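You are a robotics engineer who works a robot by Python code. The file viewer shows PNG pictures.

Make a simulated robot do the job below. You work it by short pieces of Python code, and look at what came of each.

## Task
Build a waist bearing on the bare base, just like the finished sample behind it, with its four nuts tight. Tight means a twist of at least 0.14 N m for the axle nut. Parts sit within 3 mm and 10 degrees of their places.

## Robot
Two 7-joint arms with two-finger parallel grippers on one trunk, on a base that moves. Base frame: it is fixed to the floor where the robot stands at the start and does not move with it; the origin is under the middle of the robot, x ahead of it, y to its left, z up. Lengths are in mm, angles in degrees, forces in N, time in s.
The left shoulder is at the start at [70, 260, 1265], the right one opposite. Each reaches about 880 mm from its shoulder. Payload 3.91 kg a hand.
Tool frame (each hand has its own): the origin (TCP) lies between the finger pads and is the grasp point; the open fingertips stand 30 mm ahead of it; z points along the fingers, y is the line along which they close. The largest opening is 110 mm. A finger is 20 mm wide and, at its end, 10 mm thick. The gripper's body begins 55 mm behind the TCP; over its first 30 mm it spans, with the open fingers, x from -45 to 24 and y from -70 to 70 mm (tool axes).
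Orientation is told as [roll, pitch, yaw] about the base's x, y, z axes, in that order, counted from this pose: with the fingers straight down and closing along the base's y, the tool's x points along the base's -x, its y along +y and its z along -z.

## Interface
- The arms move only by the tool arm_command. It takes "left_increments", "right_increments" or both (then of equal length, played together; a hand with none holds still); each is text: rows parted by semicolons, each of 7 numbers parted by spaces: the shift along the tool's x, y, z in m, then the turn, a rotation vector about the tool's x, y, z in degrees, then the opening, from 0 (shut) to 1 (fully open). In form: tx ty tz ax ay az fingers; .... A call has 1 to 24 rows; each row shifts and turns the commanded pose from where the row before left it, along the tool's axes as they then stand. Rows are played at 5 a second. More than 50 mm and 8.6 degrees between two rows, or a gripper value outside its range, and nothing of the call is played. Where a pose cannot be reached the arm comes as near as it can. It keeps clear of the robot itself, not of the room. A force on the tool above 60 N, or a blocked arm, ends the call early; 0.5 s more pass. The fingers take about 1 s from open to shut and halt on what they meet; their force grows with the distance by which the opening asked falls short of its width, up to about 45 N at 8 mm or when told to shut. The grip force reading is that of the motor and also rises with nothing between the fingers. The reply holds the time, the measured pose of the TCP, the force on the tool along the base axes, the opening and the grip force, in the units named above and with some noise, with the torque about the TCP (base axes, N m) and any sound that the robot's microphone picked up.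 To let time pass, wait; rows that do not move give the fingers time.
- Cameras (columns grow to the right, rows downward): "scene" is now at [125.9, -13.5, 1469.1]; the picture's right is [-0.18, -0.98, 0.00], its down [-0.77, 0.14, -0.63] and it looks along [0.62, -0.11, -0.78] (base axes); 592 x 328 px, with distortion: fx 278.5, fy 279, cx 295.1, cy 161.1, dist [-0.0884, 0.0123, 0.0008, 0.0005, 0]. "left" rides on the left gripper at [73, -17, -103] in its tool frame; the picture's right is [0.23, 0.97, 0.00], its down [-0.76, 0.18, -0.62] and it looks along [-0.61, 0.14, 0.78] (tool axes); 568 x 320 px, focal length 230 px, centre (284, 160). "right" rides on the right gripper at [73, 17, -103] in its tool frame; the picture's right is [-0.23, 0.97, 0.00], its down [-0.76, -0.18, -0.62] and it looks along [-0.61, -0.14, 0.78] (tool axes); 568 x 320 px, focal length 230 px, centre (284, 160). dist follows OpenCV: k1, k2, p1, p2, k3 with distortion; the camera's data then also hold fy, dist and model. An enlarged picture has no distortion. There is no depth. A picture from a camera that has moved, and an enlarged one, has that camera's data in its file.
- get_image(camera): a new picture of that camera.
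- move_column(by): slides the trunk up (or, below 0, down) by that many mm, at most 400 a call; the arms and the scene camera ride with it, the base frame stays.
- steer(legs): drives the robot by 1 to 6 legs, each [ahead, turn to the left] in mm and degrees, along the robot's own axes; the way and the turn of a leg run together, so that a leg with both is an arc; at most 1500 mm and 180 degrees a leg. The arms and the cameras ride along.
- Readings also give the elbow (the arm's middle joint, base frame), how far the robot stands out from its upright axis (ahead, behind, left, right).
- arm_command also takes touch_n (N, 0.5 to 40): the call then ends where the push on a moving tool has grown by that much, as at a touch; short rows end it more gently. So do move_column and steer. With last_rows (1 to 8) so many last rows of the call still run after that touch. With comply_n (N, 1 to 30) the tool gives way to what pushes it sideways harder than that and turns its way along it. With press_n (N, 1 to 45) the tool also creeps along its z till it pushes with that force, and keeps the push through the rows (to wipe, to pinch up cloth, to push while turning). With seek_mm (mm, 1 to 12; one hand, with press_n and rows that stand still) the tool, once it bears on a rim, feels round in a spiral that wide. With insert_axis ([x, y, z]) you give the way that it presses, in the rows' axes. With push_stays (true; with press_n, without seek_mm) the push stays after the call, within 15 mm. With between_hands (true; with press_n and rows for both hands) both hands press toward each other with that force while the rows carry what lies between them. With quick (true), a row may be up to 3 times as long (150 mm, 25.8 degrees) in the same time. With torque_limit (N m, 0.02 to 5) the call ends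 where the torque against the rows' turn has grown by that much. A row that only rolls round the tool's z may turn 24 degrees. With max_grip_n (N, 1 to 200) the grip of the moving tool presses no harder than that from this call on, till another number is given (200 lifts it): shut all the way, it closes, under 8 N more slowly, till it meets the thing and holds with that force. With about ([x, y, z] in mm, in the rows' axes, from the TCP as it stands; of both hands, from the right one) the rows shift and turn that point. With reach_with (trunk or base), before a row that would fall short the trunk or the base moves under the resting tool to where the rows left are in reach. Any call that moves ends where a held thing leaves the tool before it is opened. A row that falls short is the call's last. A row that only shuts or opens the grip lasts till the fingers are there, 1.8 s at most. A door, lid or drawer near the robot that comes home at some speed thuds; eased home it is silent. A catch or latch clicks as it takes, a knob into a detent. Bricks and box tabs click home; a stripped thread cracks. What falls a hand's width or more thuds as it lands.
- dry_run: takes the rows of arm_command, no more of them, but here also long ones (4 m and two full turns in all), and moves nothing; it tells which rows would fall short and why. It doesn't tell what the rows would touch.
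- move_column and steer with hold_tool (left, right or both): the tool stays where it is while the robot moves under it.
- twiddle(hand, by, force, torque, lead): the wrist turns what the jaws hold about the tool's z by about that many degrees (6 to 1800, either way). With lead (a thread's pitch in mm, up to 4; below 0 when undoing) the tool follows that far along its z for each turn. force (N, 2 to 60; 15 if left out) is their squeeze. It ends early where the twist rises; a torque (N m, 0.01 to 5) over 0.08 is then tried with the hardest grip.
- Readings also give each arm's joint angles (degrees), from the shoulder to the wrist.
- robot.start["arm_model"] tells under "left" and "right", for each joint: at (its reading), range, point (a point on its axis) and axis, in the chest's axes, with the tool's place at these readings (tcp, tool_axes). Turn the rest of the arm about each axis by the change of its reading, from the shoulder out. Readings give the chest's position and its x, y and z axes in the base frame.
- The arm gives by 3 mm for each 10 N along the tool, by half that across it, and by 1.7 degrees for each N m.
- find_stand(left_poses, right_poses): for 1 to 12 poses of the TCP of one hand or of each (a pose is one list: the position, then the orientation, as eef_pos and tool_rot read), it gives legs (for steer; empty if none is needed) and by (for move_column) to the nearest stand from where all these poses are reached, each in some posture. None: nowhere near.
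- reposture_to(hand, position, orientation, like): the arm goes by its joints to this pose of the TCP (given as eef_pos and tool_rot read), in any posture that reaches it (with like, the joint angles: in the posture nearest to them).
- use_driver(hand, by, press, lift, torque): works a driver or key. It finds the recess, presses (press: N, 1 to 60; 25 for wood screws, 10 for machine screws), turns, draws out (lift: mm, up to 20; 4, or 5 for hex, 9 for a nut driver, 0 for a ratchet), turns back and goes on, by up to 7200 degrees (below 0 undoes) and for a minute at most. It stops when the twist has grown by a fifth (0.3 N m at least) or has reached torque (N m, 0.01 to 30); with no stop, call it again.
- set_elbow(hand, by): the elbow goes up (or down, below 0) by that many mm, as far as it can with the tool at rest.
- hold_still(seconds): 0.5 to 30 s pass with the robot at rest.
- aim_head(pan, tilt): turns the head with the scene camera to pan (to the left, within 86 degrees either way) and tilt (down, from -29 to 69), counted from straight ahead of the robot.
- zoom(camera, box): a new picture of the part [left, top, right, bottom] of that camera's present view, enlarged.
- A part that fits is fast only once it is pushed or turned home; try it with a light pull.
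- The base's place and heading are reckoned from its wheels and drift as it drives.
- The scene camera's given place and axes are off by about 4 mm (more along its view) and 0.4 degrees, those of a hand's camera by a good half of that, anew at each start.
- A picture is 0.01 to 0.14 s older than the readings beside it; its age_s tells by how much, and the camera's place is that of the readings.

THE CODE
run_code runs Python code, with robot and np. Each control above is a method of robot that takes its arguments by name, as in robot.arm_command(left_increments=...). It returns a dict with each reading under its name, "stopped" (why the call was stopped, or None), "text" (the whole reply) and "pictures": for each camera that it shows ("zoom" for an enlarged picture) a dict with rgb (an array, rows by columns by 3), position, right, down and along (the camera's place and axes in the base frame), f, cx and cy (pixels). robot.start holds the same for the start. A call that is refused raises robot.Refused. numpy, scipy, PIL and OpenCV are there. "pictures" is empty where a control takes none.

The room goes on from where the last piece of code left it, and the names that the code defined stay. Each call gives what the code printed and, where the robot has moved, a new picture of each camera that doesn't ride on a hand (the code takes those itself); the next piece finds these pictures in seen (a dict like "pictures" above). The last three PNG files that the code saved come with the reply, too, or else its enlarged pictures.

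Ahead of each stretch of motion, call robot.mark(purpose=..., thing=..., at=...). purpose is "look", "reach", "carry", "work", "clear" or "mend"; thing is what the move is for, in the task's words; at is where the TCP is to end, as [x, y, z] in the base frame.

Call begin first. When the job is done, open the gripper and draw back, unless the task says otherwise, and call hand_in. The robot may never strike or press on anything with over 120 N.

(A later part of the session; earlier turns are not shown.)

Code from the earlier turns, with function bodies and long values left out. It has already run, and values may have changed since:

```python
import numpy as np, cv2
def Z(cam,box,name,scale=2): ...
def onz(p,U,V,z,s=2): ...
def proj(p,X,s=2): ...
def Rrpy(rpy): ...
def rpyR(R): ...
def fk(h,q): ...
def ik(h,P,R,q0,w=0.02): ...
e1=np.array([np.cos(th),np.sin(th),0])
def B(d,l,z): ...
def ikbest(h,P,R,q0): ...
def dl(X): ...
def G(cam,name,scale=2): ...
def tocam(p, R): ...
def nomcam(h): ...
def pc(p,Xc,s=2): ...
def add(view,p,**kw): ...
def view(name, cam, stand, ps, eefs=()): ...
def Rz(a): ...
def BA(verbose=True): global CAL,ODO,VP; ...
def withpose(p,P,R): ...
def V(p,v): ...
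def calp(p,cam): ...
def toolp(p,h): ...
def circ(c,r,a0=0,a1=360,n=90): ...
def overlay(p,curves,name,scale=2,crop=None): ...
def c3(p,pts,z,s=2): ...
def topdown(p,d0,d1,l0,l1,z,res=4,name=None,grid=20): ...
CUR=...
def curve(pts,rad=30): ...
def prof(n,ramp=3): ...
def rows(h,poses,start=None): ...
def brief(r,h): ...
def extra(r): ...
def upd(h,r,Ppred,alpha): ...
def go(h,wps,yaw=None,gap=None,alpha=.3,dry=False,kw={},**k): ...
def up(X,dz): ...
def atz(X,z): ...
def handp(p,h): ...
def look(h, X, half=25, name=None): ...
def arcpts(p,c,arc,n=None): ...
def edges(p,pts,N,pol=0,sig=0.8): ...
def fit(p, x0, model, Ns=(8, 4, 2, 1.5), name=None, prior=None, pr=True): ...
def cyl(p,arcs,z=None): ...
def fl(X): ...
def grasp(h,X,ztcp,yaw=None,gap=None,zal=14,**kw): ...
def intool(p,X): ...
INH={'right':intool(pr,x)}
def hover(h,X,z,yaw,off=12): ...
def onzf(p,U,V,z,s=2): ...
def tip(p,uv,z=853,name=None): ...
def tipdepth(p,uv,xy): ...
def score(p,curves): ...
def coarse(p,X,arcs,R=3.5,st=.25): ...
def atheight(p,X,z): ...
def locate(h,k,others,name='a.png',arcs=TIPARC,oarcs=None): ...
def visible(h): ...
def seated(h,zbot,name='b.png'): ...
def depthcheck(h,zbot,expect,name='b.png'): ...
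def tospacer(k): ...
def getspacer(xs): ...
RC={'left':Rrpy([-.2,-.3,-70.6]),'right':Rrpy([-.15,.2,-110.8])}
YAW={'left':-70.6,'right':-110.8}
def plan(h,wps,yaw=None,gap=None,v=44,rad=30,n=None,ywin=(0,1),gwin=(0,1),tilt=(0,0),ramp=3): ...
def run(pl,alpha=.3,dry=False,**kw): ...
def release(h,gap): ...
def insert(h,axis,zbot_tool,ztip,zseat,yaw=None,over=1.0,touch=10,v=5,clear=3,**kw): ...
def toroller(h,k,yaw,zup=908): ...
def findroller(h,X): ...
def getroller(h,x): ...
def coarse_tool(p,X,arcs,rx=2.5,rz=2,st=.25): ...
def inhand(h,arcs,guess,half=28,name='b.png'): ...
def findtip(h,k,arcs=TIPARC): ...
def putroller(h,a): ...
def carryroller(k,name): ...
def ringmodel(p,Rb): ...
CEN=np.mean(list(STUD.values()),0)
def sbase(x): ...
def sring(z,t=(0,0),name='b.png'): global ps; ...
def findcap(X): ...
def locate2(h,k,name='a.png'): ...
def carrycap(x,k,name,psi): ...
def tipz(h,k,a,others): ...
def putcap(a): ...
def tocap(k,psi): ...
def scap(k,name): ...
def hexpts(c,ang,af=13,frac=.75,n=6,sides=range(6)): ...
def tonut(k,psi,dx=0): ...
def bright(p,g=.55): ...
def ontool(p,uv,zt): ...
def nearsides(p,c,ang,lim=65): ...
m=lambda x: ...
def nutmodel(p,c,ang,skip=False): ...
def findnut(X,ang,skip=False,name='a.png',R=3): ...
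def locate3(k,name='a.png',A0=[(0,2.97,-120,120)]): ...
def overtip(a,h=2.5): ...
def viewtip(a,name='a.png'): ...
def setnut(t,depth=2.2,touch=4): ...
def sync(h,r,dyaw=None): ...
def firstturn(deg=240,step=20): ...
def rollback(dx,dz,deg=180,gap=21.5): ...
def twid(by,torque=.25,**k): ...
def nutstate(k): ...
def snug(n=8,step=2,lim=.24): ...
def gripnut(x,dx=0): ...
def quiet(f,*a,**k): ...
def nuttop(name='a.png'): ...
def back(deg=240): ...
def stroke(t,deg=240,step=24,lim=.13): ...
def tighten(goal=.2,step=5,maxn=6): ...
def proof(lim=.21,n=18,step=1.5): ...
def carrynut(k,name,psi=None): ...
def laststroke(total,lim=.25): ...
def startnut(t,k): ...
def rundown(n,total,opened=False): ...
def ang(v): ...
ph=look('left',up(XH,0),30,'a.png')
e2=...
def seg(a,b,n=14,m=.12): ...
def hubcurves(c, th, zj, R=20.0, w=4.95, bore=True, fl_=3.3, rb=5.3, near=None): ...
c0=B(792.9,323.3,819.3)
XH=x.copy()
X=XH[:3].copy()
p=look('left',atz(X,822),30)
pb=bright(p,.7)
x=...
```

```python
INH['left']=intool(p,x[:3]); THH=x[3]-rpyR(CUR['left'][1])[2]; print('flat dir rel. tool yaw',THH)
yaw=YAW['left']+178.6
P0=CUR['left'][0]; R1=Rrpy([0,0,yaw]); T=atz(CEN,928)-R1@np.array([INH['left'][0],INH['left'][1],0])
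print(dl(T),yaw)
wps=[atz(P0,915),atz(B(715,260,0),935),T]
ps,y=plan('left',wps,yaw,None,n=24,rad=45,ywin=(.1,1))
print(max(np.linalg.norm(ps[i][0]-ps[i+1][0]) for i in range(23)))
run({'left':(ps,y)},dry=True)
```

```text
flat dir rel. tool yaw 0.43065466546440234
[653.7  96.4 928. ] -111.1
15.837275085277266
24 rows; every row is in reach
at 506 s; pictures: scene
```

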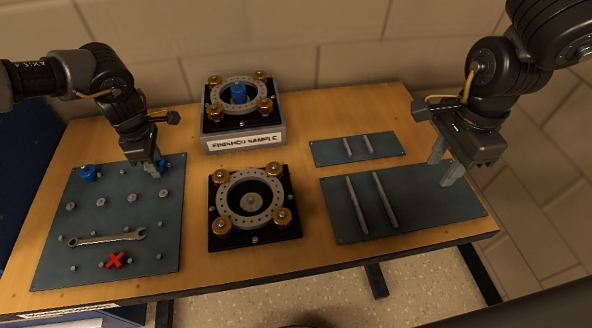

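```python
robot.mark(purpose='carry',thing='lower coupling hub',at=atz(T,848.5).round(1).tolist())
r=run({'left':(ps,y)},alpha=.5)
P,R=CUR['left']
pA=look('left',atz(CEN,826),42); overlay(bright(pA,.7),[circ(atz(CEN,827.5),5,n=30),circ(atz(CEN,814.5),25,n=60),circ(atz(CEN,839),52)],'a.png')
Xh=P+R@INH['left']; p=look('left',up(Xh,4),30); pb=bright(p,.7)
x=fit(pb,[*Xh,rpyR(R)[2]+THH],lambda x:hubcurves(x[:3],x[3],12.,w=4.9,fl_=3.26,rb=5.26),Ns=(4,2,1.5),name='b.png')
print(dl(x[:3]),x[3]+21.1,'in tool',intool(p,x[:3]),'rel',x[3]-rpyR(R)[2])
```

```text
left t 511.4 stop: None | dl [652.3  96.1 926.7] rot [0.1, 0.1, -110.8] F [0.3, 0.5, -0.8] T [-0.02, -0.03, -0.01] gap 38.8 gf 44.9 q [108.0, 2.9, -109.8, 104.2, -67.5, 12.9, 100.6]
   rows 24 read-pred [-1.4  0.2 -1.3]
   fit n 170 med res px 0.15 inl 0.92
[653.1  97.1 906.7] -89.32718242806692 in tool [ 0.75470937  0.02162905 20.6416814 ] rel 0.3728175719330693
at 511 s; pictures: scene, a.png, b.png
```

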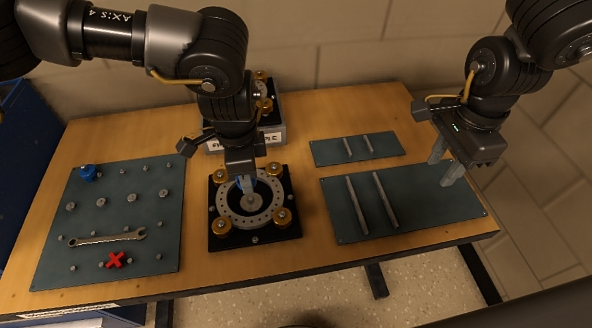

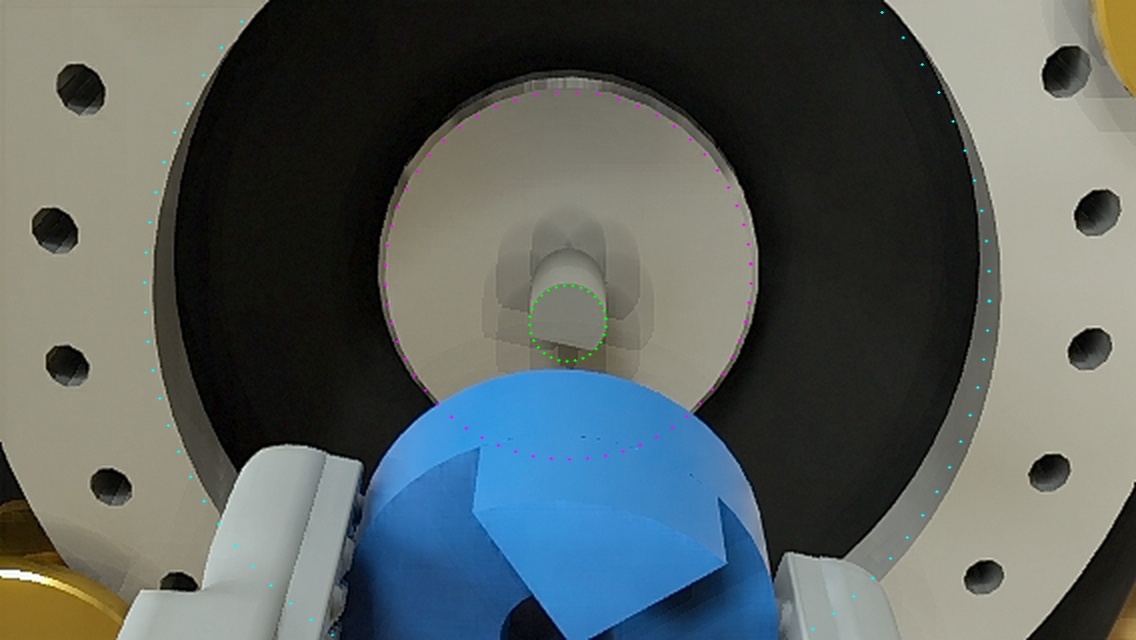

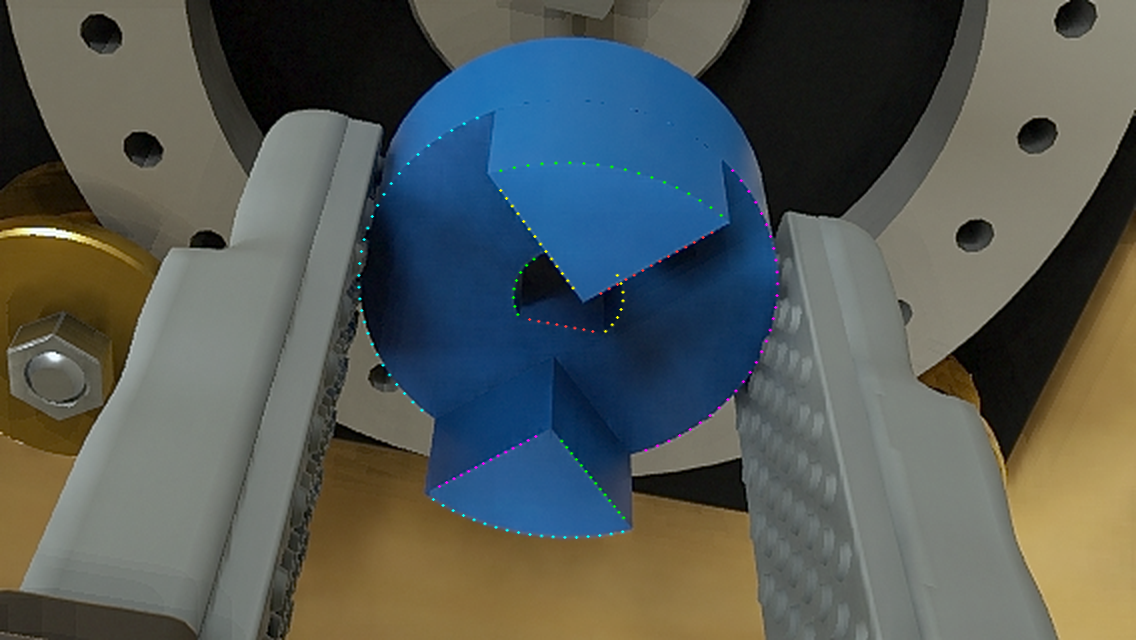

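```python
xb=fit(pb,[13.],lambda q:[arcpts(pb,x[:3],(-q[0],20,-60,60))],Ns=(6,3,1.5)); print('hub body height',xb)
pS=look('left',atz(CEN,822),14); 
def dshaft(c,th,r=5,f=3.):
    M=Rz(th); hy=np.sqrt(r*r-f*f); fa=np.degrees(np.arctan2(hy,f)); T=lambda P:np.array(c)+np.array(P)@M.T
    return [T(seg([f,-hy,0],[f,hy,0],12)),T(circ([0,0,0],r,fa+4,360-fa-4,40))]
q=pS.copy(); a=pS['rgb'].astype(float); lo,hi=np.percentile(a,[15,99.5]); q['rgb']=np.clip((a-lo)/(hi-lo)*255,0,255).astype('uint8')
xs=fit(q,[CEN[0],CEN[1],-90-21.1],lambda v:dshaft([v[0],v[1],827.5],v[2]),Ns=(6,3,2),name='a.png'); print('shaft',dl(np.r_[xs[:2],827.5]),xs[2]+21.1)
pD=look('left',atz(CEN,814.5),28); overlay(bright(pD,.7),[],'b.png')
```

```text
fit n 30 med res px 0.15 inl 1.0
hub body height [14.29731327]
   fit n 52 med res px 0.09 inl 0.9
shaft [653.7  97.5 827.5] -89.53164105301855
at 511 s; pictures: a.png, b.png
```

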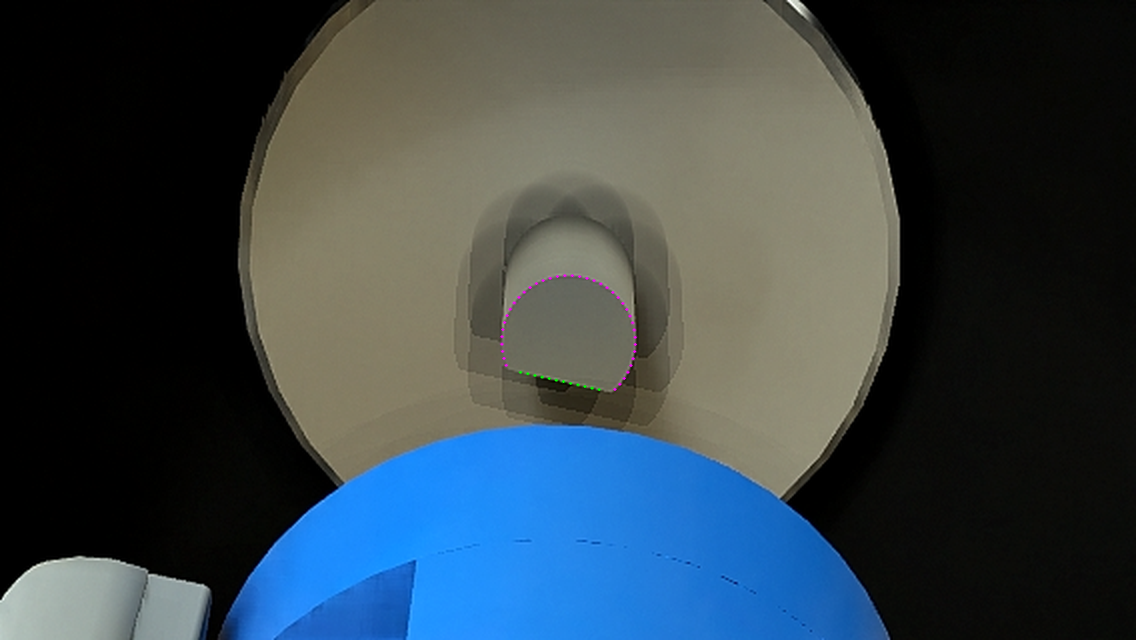

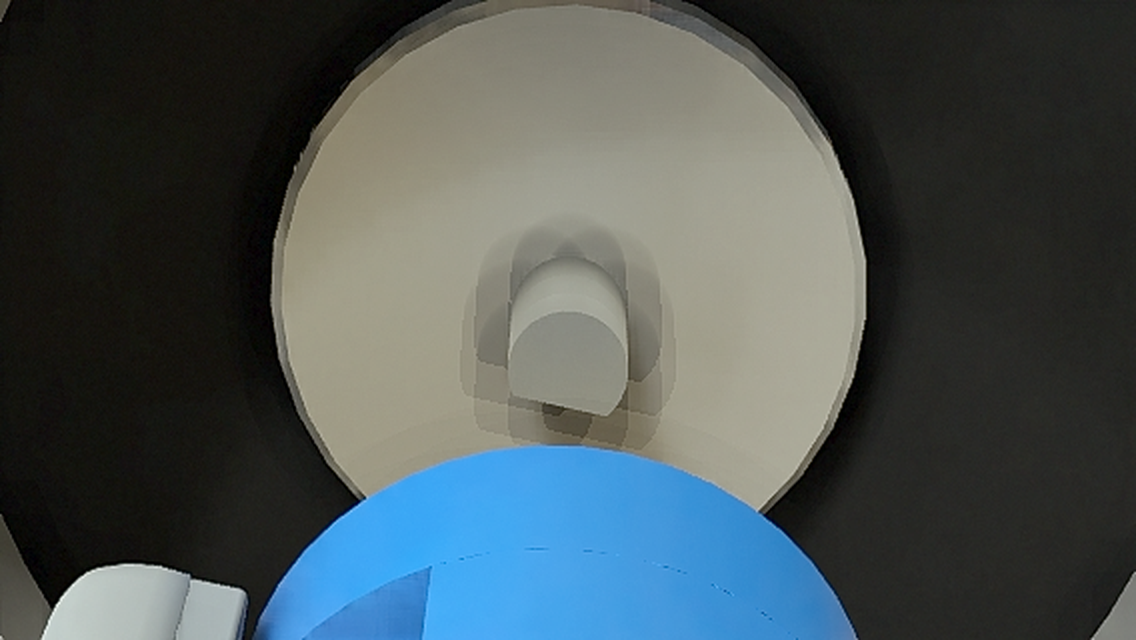

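```python
def stretch(p,lo=2,hi=99.5):
    q={k:v for k,v in p.items() if k not in('sm','gx','gy')}; a=p['rgb'].astype(float); l,h=np.percentile(a,[lo,hi]); q['rgb']=np.clip((a-l)/(h-l)*255,0,255).astype('uint8'); return q
qD=stretch(pD,40,97)
print(c3(pD,[(282,300),(300,190),(400,60),(570,5),(730,65),(835,190),(855,300),(830,410),(320,425)],816))
for zd in (813,814.5,816,817.5):
    m=lambda v:[arcpts(qD,np.r_[v[0],v[1],zd],(0,v[2],-135,135),n=120)]+dshaft([v[0],v[1],zd+v[3]],xs[2],r=v[4],f=v[4]*.6)+[arcpts(qD,np.r_[v[0],v[1],zd],(0,v[4],-60,60),n=20)]
    c0=atheight(pD,np.r_[xs[:2],827.5],zd+13)
    v=fit(qD,[c0[0],c0[1],24.5*(1031-zd)/(1031-816),13,5],m,Ns=(2.5,1.5,1.2),name='a.png'); print(zd,np.round(dl(np.r_[v[:2],0]),2),np.round(v[2:],3))
```

```text
(array([ 645.05, -143.57,  816.  ]), np.float64(24.65), array([ 0.14,  0.16,  0.08,  0.11, -0.47,  0.07,  0.14,  0.09, -0.32]))
   fit n 191 med res px 0.13 inl 0.93
813 [653.7  97.2   0. ] [25.149 13.731  5.035]
   fit n 191 med res px 0.13 inl 0.93
814.5 [653.6  97.7   0. ] [24.976 13.638  5.   ]
   fit n 191 med res px 0.13 inl 0.93
816 [653.5  98.2   0. ] [24.803 13.547  4.966]
   fit n 191 med res px 0.13 inl 0.93
817.5 [653.4  98.7   0. ] [24.63  13.453  4.931]
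at 511 s; pictures: a.png
```

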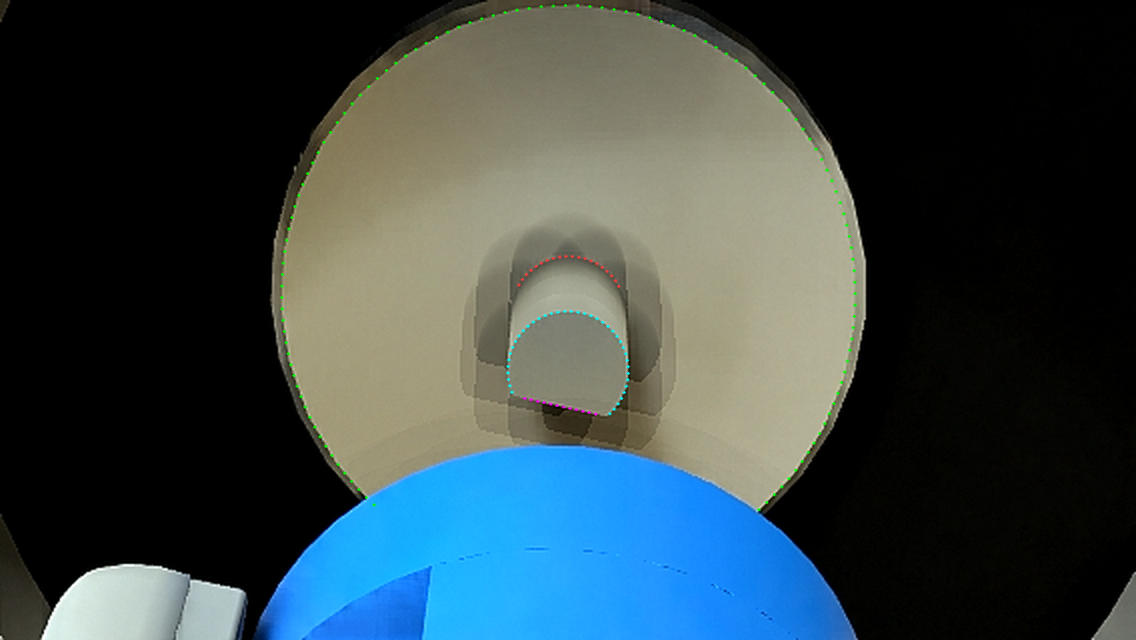

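```python
SH=atz(B(653.6,97.7,0),814.5)
pW=look('left',atz(CEN,830),62); qW=bright(pW,.7)
def ringm(p): return lambda v:[arcpts(p,np.array(v[:3]),(0,52,-110,110),n=140)]
best=max(((score(qW,ringm(qW)([*(atz(CEN,z)+dd*e1+ll*e2)])),z,dd,ll) for z in (837,839,841) for dd in np.arange(-2,2.1,.5) for ll in np.arange(-2,2.1,.5)))
print(best); c=atz(CEN,best[1])+best[2]*e1+best[3]*e2
vr=fit(qW,c,ringm(qW),Ns=(2,1.5,1.2),name='b.png'); print('ring',np.round(dl(vr),2),'rel disc',np.round(vr-SH,2)); RREL=vr-SH
```

```text
(np.float64(12.0), 839, np.float64(1.0), np.float64(0.5))
   fit n 140 med res px 0.08 inl 0.99
ring [654.8  97.7 839.6] rel disc [ 1.14 -0.48 25.13]
at 511 s; pictures: b.png
```

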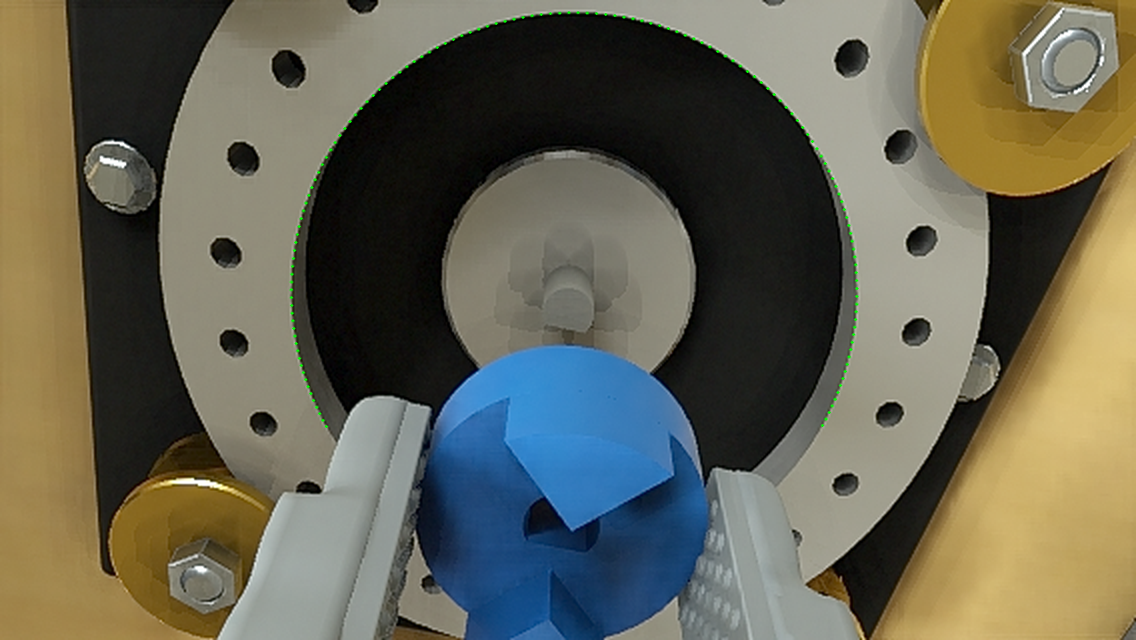

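```python
INH['left']=np.array([.76,.02,20.62]); P,R=CUR['left']
off=R@(INH['left']+[0,0,14.2]); T=atz(SH,828.1+2.8)-off; print(dl(T))
r=go('left',[up(T,15),T],YAW['left']-.15,v=18,rad=10,ramp=2,alpha=.2)
def hubalign(name='a.png'):
    P,R=CUR['left']; pW=look('left',atz(CEN,835),58); qW=bright(pW,.7)
    rm=lambda v:[arcpts(qW,np.array(v[:3]),(0,52,-95,95),n=140)]
    c0=SH+RREL
    best=max(((score(qW,rm(c0+[0,0,z]+dd*e1+ll*e2)),z,dd,ll) for z in (-2,-1,0,1,2) for dd in np.arange(-3,3.1,.5) for ll in np.arange(-3,3.1,.5)))
    c=c0+[0,0,best[1]]+best[2]*e1+best[3]*e2
    vr=fit(qW,c,rm,Ns=(2,1.5,1.2)); S=vr-RREL
    overlay(qW,rm(vr)+[arcpts(qW,S,(0,24.95,-60,60))],name)
    return S,qW
S,qW=hubalign()
P,R=CUR['left']; print('disc via ring',np.round(dl(S),2),'in tool',np.round(intool(qW,S),2),'hub',INH['left'])
pD2=look('left',atz(CEN,822)+e2*8,22); q2=stretch(pD2,30,99)
v=fit(q2,S[:2],lambda v:[arcpts(q2,np.r_[v[:2],S[2]],(0,24.95,-50,50),n=60)],Ns=(2,1.5,1.2),name='b.png'); print('disc direct in tool',np.round(intool(q2,np.r_[v[:2],S[2]]),2))
```

```text
[653.5  96.9 865.7]
left t 512.9 stop: None | dl [654.5  95.1 866.5] rot [0.1, 0.1, -110.9] F [0.0, 0.2, -1.4] T [0.02, -0.01, -0.02] gap 38.8 gf 44.6 q [101.1, 1.8, -113.4, 101.4, -65.5, 6.4, 98.5]
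   rows 6 read-pred [ 0.2 -2.   0.8]
   fit n 126 med res px 0.07 inl 0.99
disc via ring [652.8  97.7 812.4] in tool [ 1.12 -0.96 53.52] hub [7.600e-01 2.000e-02 2.062e+01]
   fit n 60 med res px 0.14 inl 1.0
disc direct in tool [ 1.04 -0.9  53.52]
at 513 s; pictures: scene, a.png, b.png
```

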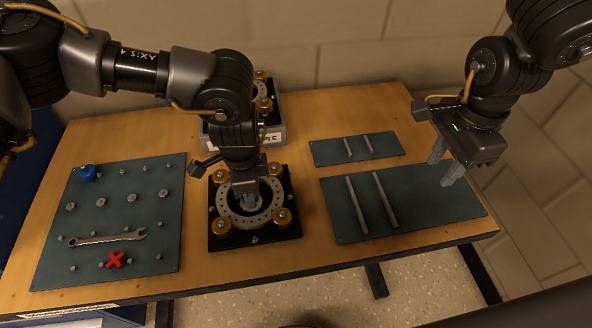

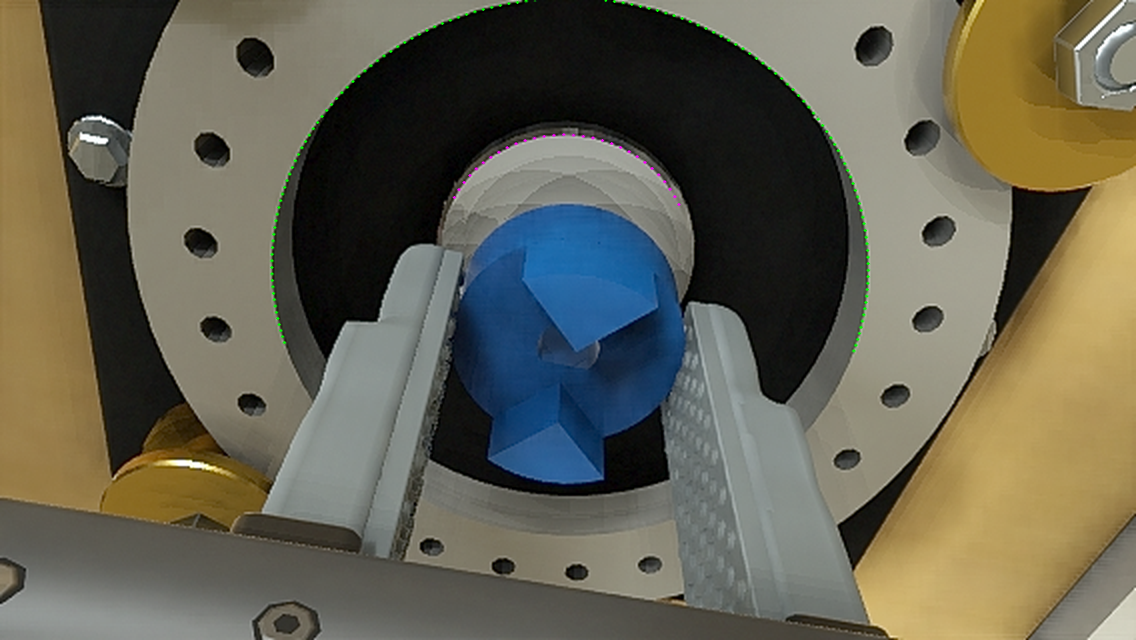

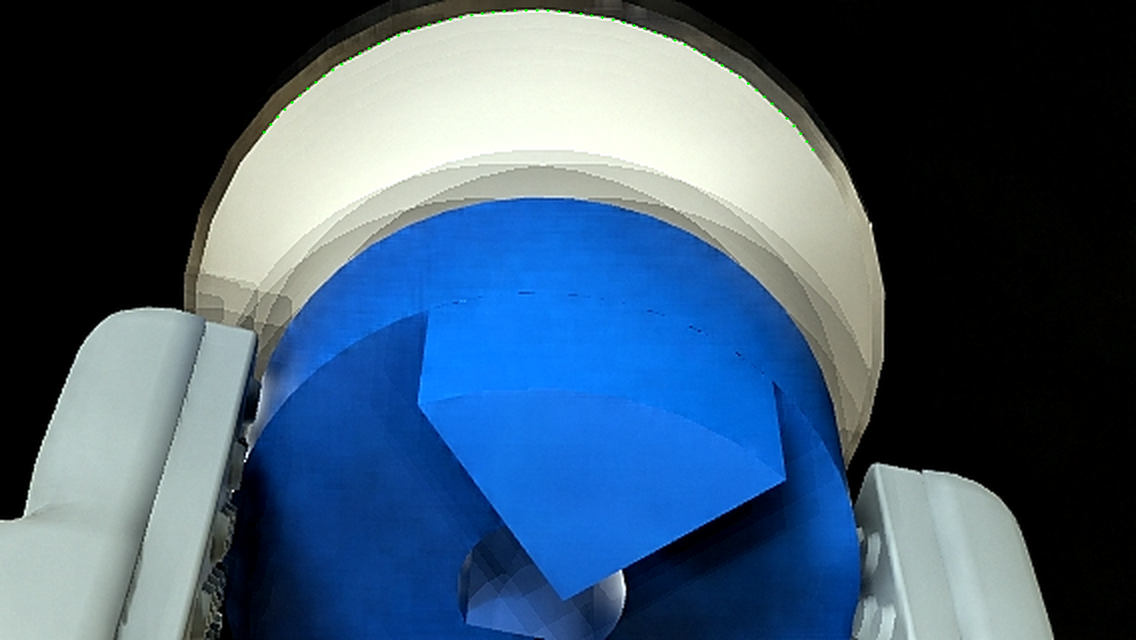

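```python
P,R=CUR['left']; T=P+R@np.array([.32,-.95,3.3])
r=go('left',[T],None,n=2,ramp=1,alpha=.1)
def hubcheck():
    S,qW=hubalign(); print('disc via ring',np.round(dl(S),2),'in tool',np.round(intool(qW,S),2))
    pD2=look('left',atz(CEN,824)+e2*5,27); q2=stretch(pD2,30,99)
    v=fit(q2,S[:2],lambda v:[arcpts(q2,np.r_[v[:2],S[2]],(0,24.95,-50,50),n=60)],Ns=(2,1.5,1.2)); print('disc direct in tool',np.round(intool(q2,np.r_[v[:2],S[2]]),2))
    P,R=CUR['left']; Xh=P+R@INH['left']; p=look('left',up(Xh,4),30); pb=bright(p,.7)
    x=fit(pb,[*Xh,rpyR(R)[2]+THH],lambda x:hubcurves(x[:3],x[3],12.,w=4.9,fl_=3.26,rb=5.26)+[arcpts(pb,x[:3],(-14.25,20,-55,55))],Ns=(3,2,1.5),name='b.png')
    print('hub in tool',np.round(intool(p,x[:3]),2),'flat',round(x[3]+21.1,2)); return S,x
S,x=hubcheck()
```

```text
left t 513.8 stop: None | dl [652.8  96.5 863.2] rot [0.1, 0.1, -110.9] F [-0.1, -0.4, -0.8] T [0.0, 0.04, 0.02] gap 38.8 gf 44.8 q [100.7, 1.9, -113.5, 101.7, -65.4, 5.8, 98.7]
   rows 2 read-pred [-0.1 -0.4  0.6]
   fit n 140 med res px 0.07 inl 1.0
disc via ring [653.8  97.  814. ] in tool [ 0.12  0.94 48.68]
   fit n 60 med res px 0.11 inl 1.0
disc direct in tool [1.000e-02 1.010e+00 4.868e+01]
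   fit n 198 med res px 0.19 inl 0.95
hub in tool [ 0.74  0.05 20.62] flat -89.42
at 514 s; pictures: scene, a.png, b.png
```

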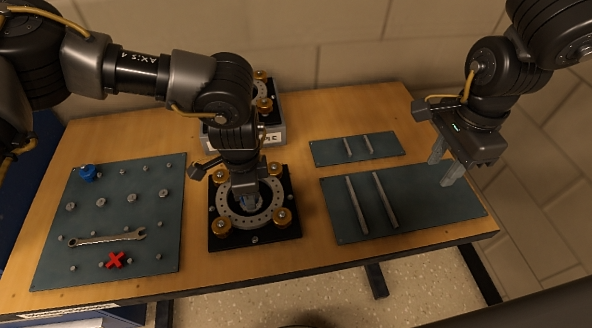

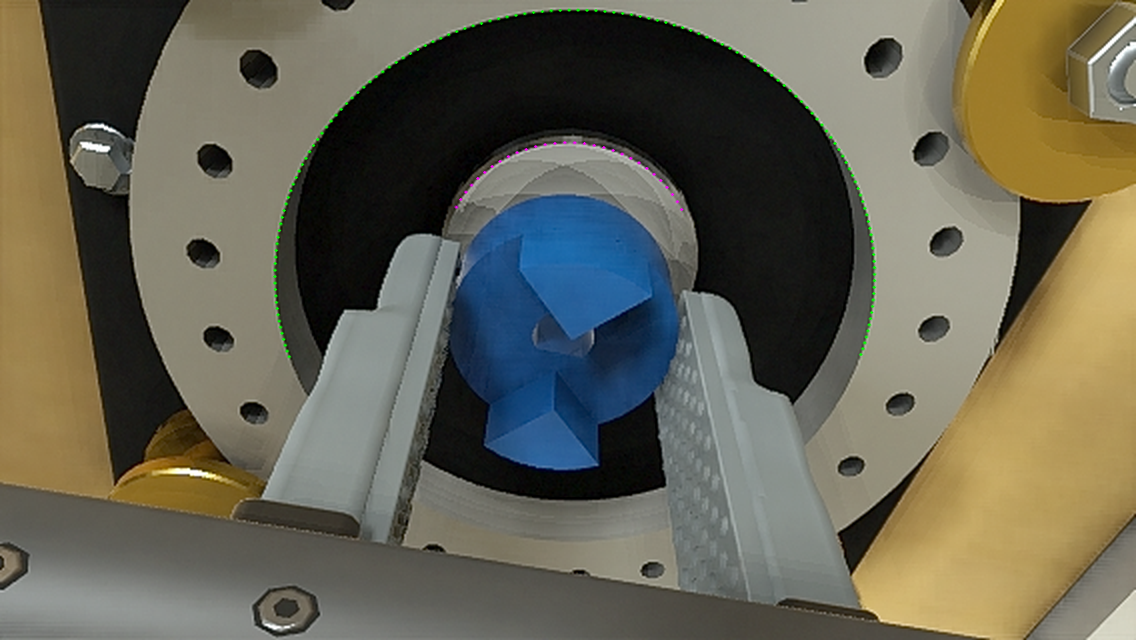

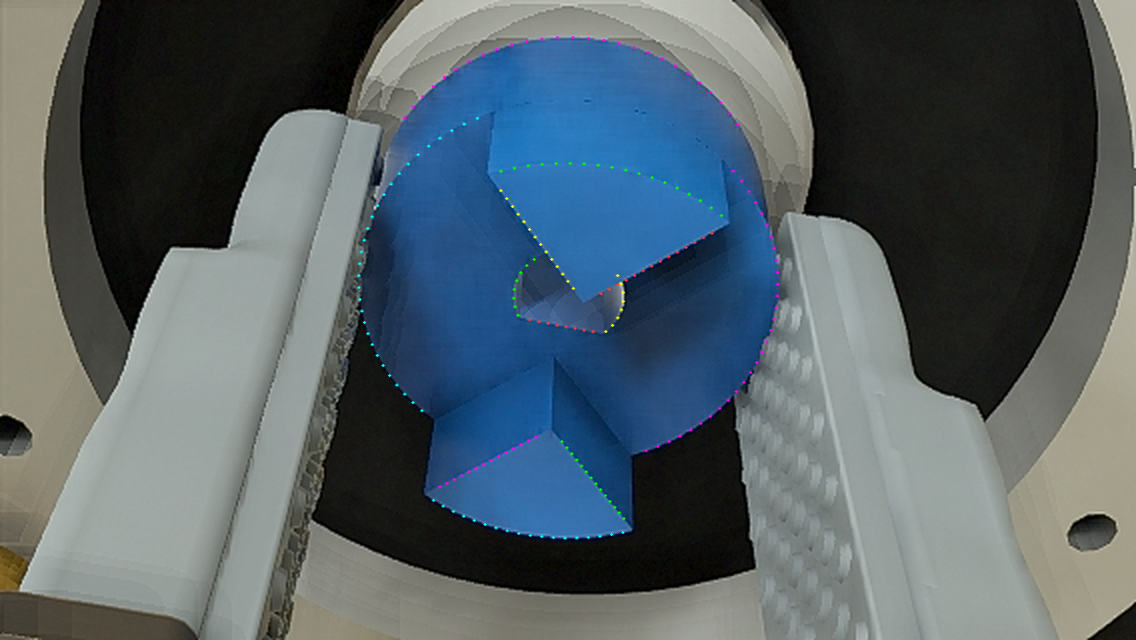

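```python
P,R=CUR['left']; T=P+R@np.array([-.45,.6,0.])
r=go('left',[T],None,n=1,ramp=1,alpha=.1)
S,x=hubcheck()
```

```text
left t 514.2 stop: None | dl [653.   96.2 862.8] rot [0.1, 0.1, -110.9] F [0.1, 0.1, -0.9] T [0.01, -0.02, 0.01] gap 38.8 gf 44.7 q [100.7, 1.8, -113.5, 101.6, -65.4, 5.8, 98.7]
   rows 1 read-pred [-0.4  0.   0.2]
   fit n 140 med res px 0.07 inl 1.0
disc via ring [654.2  96.6 814.4] in tool [ 0.2   0.75 48.23]
   fit n 60 med res px 0.14 inl 1.0
disc direct in tool [ 0.11  0.8  48.23]
   fit n 198 med res px 0.2 inl 0.95
hub in tool [ 0.74  0.05 20.63] flat -89.42
at 514 s; pictures: scene, a.png, b.png
```

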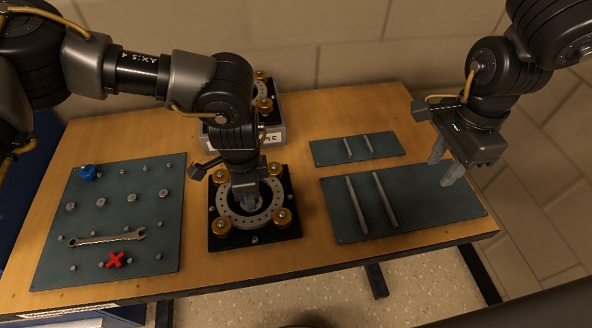

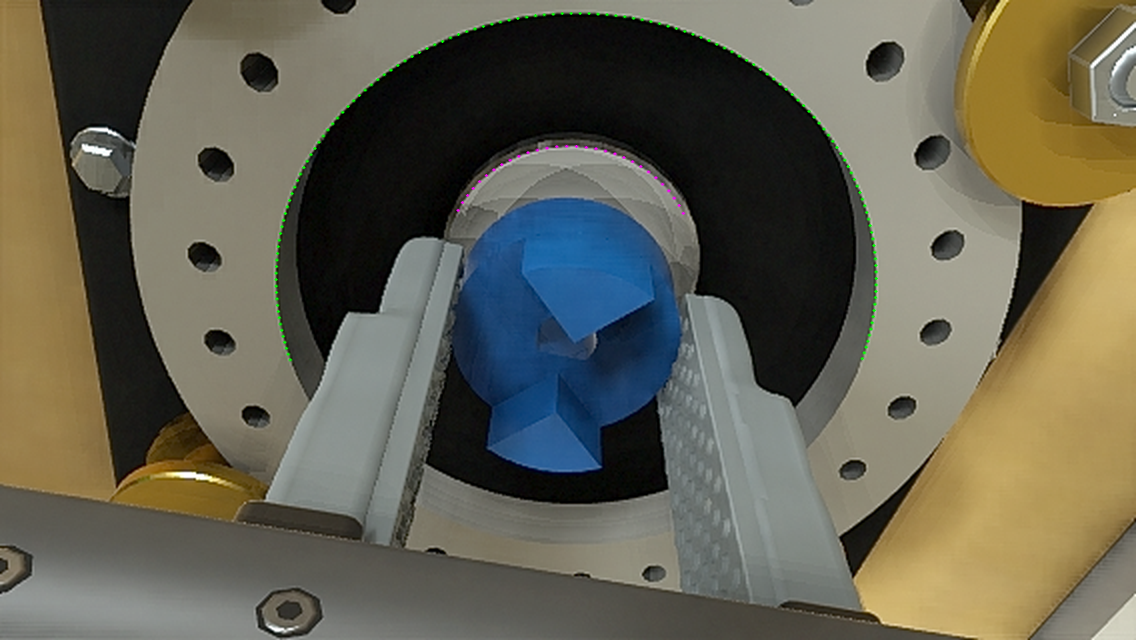

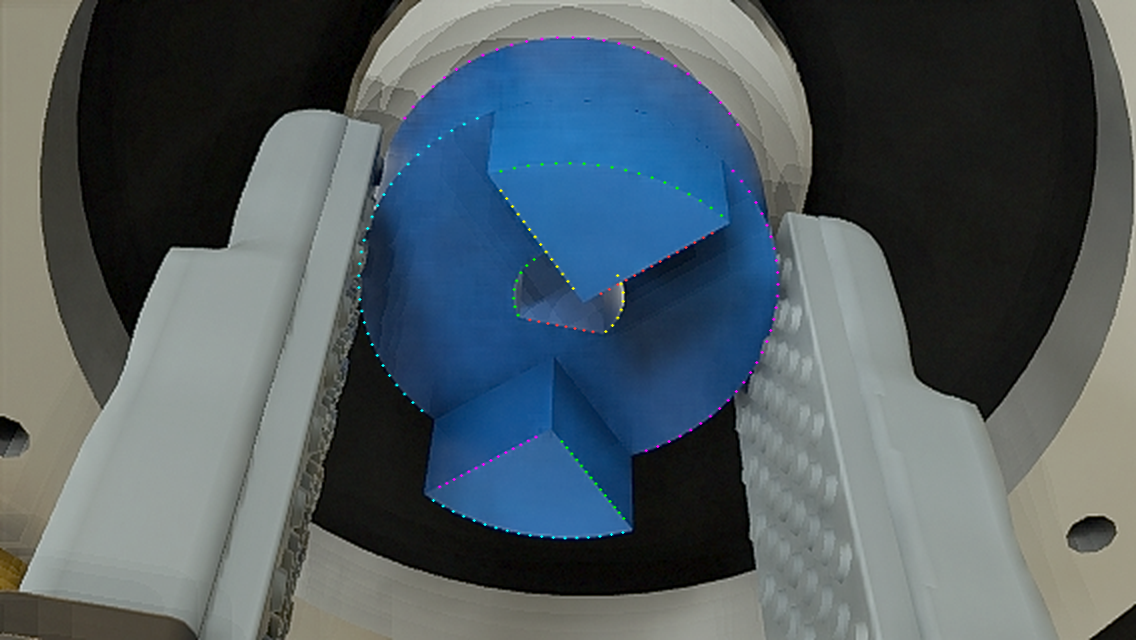

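```python
P,R=CUR['left']; A=P+R@np.array([-.7,.72,0.2]); T=up(A,-15.5)
ps=[(A,RC['left'],0.)]+[(up(A,-z),RC['left'],0.) for z in (.8,1.6,2.6,4,6,8.5,11,13,14.5,15.5,15.5,15.5)]
r=run({'left':(ps,YAW['left'])},alpha=.2,touch_n=6)
S,x=hubcheck()
```

```text
left t 517.0 stop: None | dl [653.4  95.3 849.4] rot [-0.1, -0.1, -111.0] F [-2.9, 0.4, 2.7] T [0.01, 0.16, -0.02] gap 38.8 gf 45.0 q [99.0, 1.6, -114.3, 100.1, -64.8, 4.9, 97.5]
   rows 13 read-pred [-0.7 -0.1  2.4]
   >> left_mean force: [-2.64, 0.43, 2.87]
   fit n 140 med res px 0.07 inl 1.0
disc via ring [653.5  96.5 812.6] in tool [ 0.96 -0.36 34.79]
   fit n 60 med res px 0.14 inl 1.0
disc direct in tool [ 0.8  -0.27 34.79]
   fit n 199 med res px 0.13 inl 0.93
hub in tool [8.500e-01 2.000e-02 2.052e+01] flat -89.46
at 517 s; pictures: scene, a.png, b.png
```

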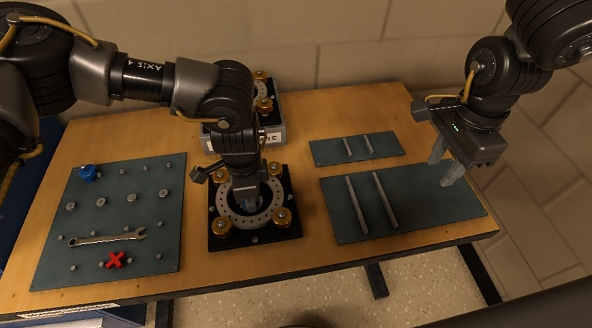

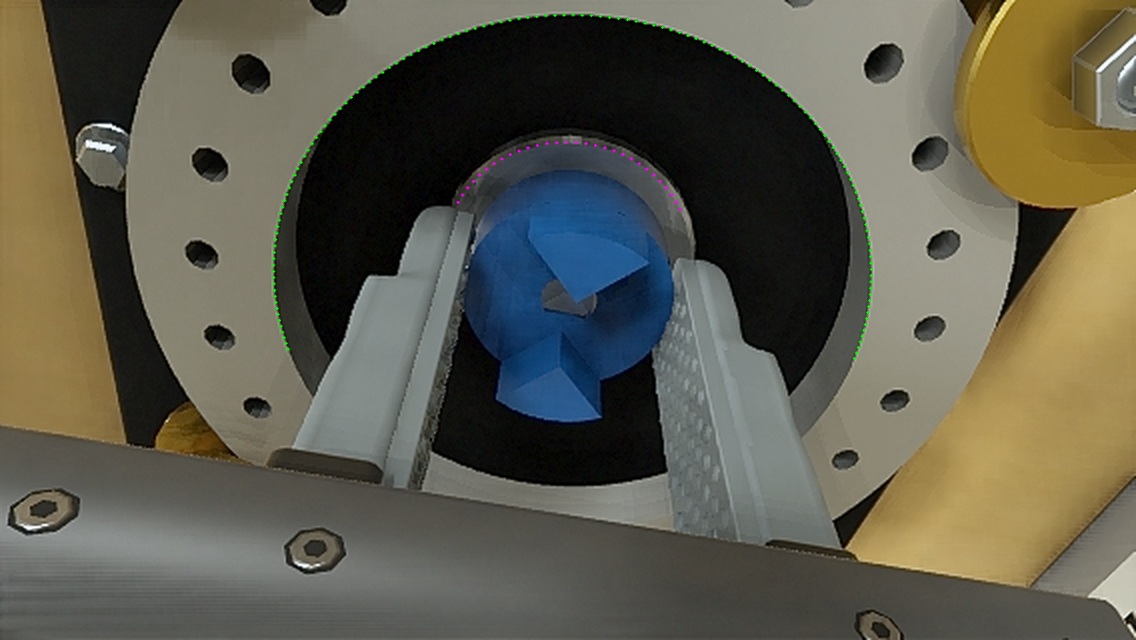

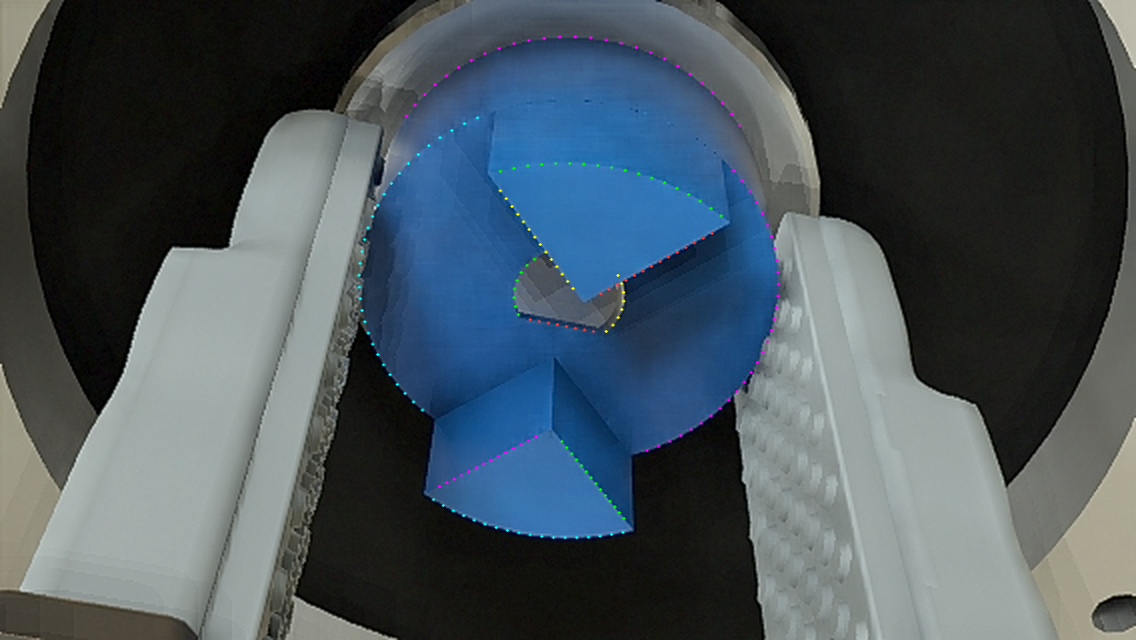

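```python
HUBL=dict(c=atz(CEN,828.8),th=x[3])
robot.mark(purpose='clear',thing='lower coupling hub',at=atz(CUR['left'][0],895).round(1).tolist())
r=release('left',50)
SP=B(561.5,386.3,816); yaw=-51-20.9; T=hover('left',SP,872,yaw,off=3)
robot.mark(purpose='reach',thing='red spider',at=atz(SP,841).round(1).tolist())
P0=CUR['left'][0]
r=go('left',[atz(P0,912),atz(T,905),T],yaw,50,rad=28,v=40,ywin=(.25,.95),alpha=.5)
pS=look('left',SP,30); overlay(bright(pS,.7),[],'a.png')
s1=calp(Z('scene',[195,60,285,135],'b.png'),'scene')
```

```text
left t 518.6 stop: None | dl [653.6  95.2 849.2] rot [-0.2, -0.1, -111.0] F [-0.2, -0.6, 0.2] T [0.0, 0.0, -0.02] gap 49.9 gf 0.1 q [99.0, 1.5, -114.3, 100.1, -64.8, 4.9, 97.5]
   rows 1 read-pred [-0.5 -0.3  1.8]
   >> left_mean force: [-0.33, 0.18, 0.34]
left t 521.7 stop: None | dl [562.1 384.2 870.9] rot [0.2, -0.3, -71.6] F [0.2, 0.3, -1.1] T [-0.02, 0.03, -0.03] gap 49.9 gf 0.1 q [105.2, 49.8, -120.2, 136.3, -70.1, -6.5, 122.0]
   rows 13 read-pred [-1.2  0.7 -1.1]
b.png 4.24 times; it has an f, cx and cy of its own {'position': [314.7, -64.7, 1369.1], 'right': [-0.5151, -0.8572, 0.0], 'down': [-0.6662, 0.4003, -0.6293], 'along': [0.5394, -0.3241, -0.7772], 'f': 1180.4, 'cx': 534.7, 'cy': 438.7, 'age_s': 0.104}
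at 522 s; pictures: scene, a.png, b.png
```

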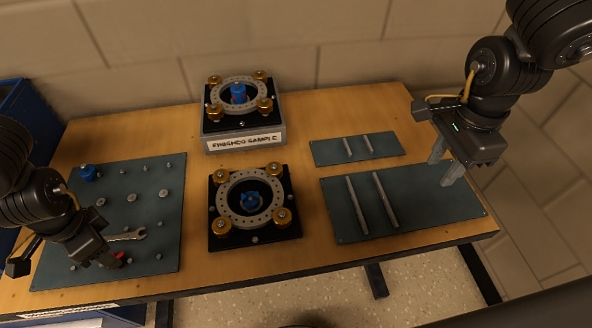

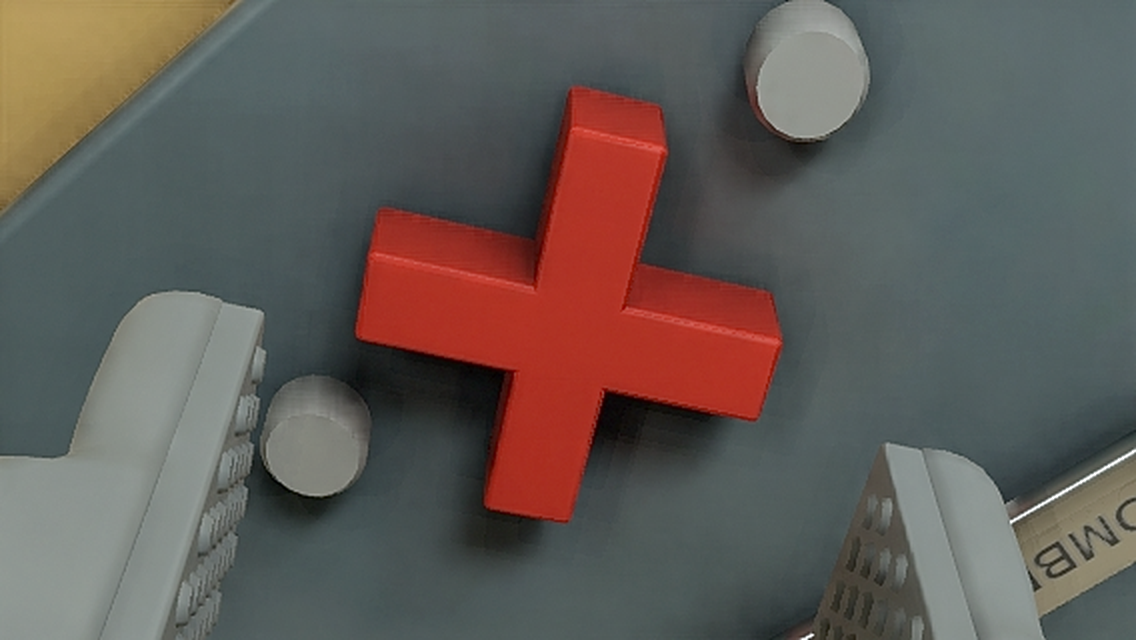

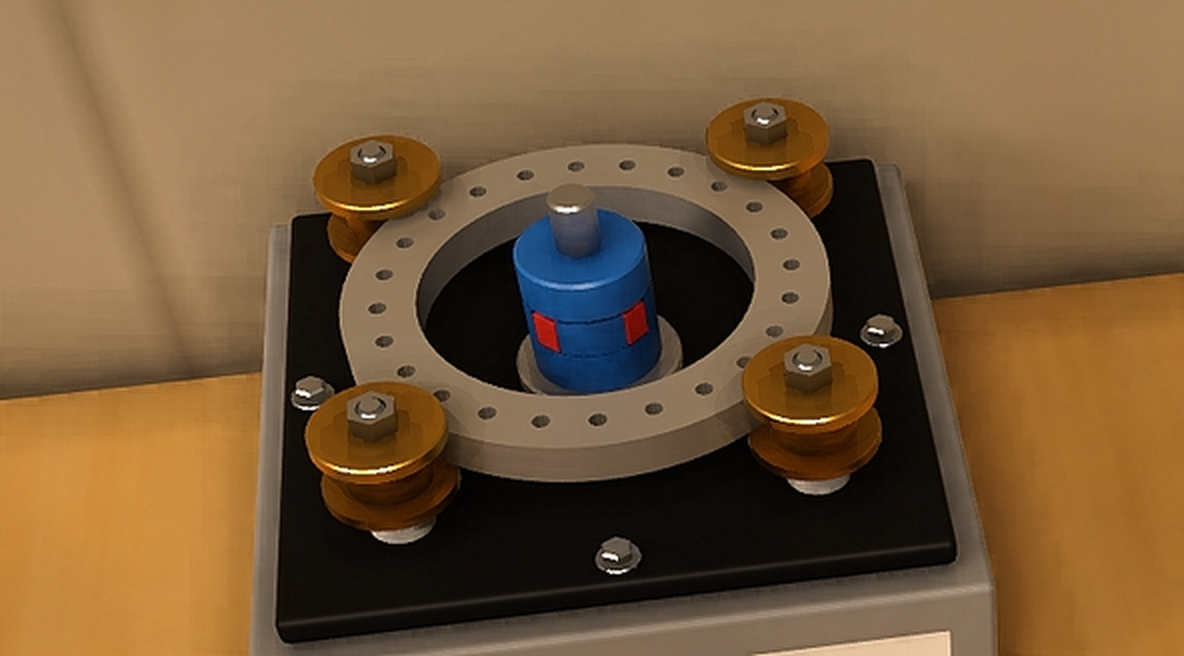

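```python
def spider(c,th,L,w,h,near=True):
    # c: top centre; th: base-frame direction of the arm pointing to the camera
    M=Rz(th); T=lambda P:np.array(c)+np.array(P)@M.T; o=[]
    # far silhouette edges (top)
    o+=[T(seg([-w,w,0],[-w,L,0])),T(seg([-w,-w,0],[-w,-L,0])),T(seg([-L,-w,0],[-L,w,0],8))]
    o+=[T(seg([-w,w,0],[-L,w,0])),T(seg([-w,-w,0],[-L,-w,0]))]
    o+=[T(seg([-w,L,0],[w,L,0],8)),T(seg([-w,-L,0],[w,-L,0],8))]
    # near silhouette edges (bottom)
    if near: o+=[T(seg([L,-w,-h],[L,w,-h],8)),T(seg([w,w+2,-h],[w,L,-h])),T(seg([w,-w-2,-h],[w,-L,-h]))]
    return o
for zt in (814.5,816):
    X=np.array([onzf(pS,u,v,zt) for u,v in [(570,129),(666,149),(370,254),(357,337),(782,343),(757,419),(485,508),(569,522)]]); c=X.mean(0)
    print(zt,dl(c),np.linalg.norm(X[:2].mean(0)-X[6:].mean(0)),np.linalg.norm(X[2:4].mean(0)-X[4:6].mean(0)),[round(np.linalg.norm(X[i]-X[i+1]),2) for i in (0,2,4,6)],ang(X[:2].mean(0)-X[6:].mean(0)))
qS=bright(pS,.7)
for zm in (804,805):
    v=fit(qS,[c[0],c[1],129-21.1,19.5,4.4,11],lambda v:spider([v[0],v[1],zm+v[5]],*v[2:6]),Ns=(6,3,1.5),name='a.png'); print(zm,dl(np.r_[v[:2],zm+v[5]]),v[2]+21.1,v[3:],intool(pS,np.r_[v[:2],zm+v[5]]))
print('pegs',c3(pS,[(756,85),(812,32),(866,88),(808,140)],812.5),c3(pS,[(266,455),(315,416),(366,455),(315,497)],812.5))
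```

```text
814.5 [563.7 384.7 814.5] 39.568888042516534 39.64014219570496 [np.float64(8.72), np.float64(8.48), np.float64(8.3), np.float64(8.7)] 129.6
816 [563.2 385.2 816. ] 39.198127672222284 39.26871417419469 [np.float64(8.64), np.float64(8.4), np.float64(8.23), np.float64(8.62)] 129.6
   fit n 116 med res px 0.12 inl 1.0
804 [563.7 384.8 814.7] 129.50533366562493 [19.9471072   4.45463081 10.65414093] [ 0.26259754  1.01348278 56.79914641]
   fit n 116 med res px 0.11 inl 1.0
805 [563.3 385.1 815.6] 129.50671159902433 [19.82791675  4.42804416 10.59896242] [ 0.70329102  0.917619   55.85166408]
pegs (array([670.65, 186.86, 812.5 ]), np.float64(4.78), array([ 0.08, -0.08,  0.08, -0.08])) (array([649.73, 130.9 , 812.5 ]), np.float64(4.85), array([ 0.2 , -0.22,  0.19, -0.19]))
at 522 s; pictures: a.png
```

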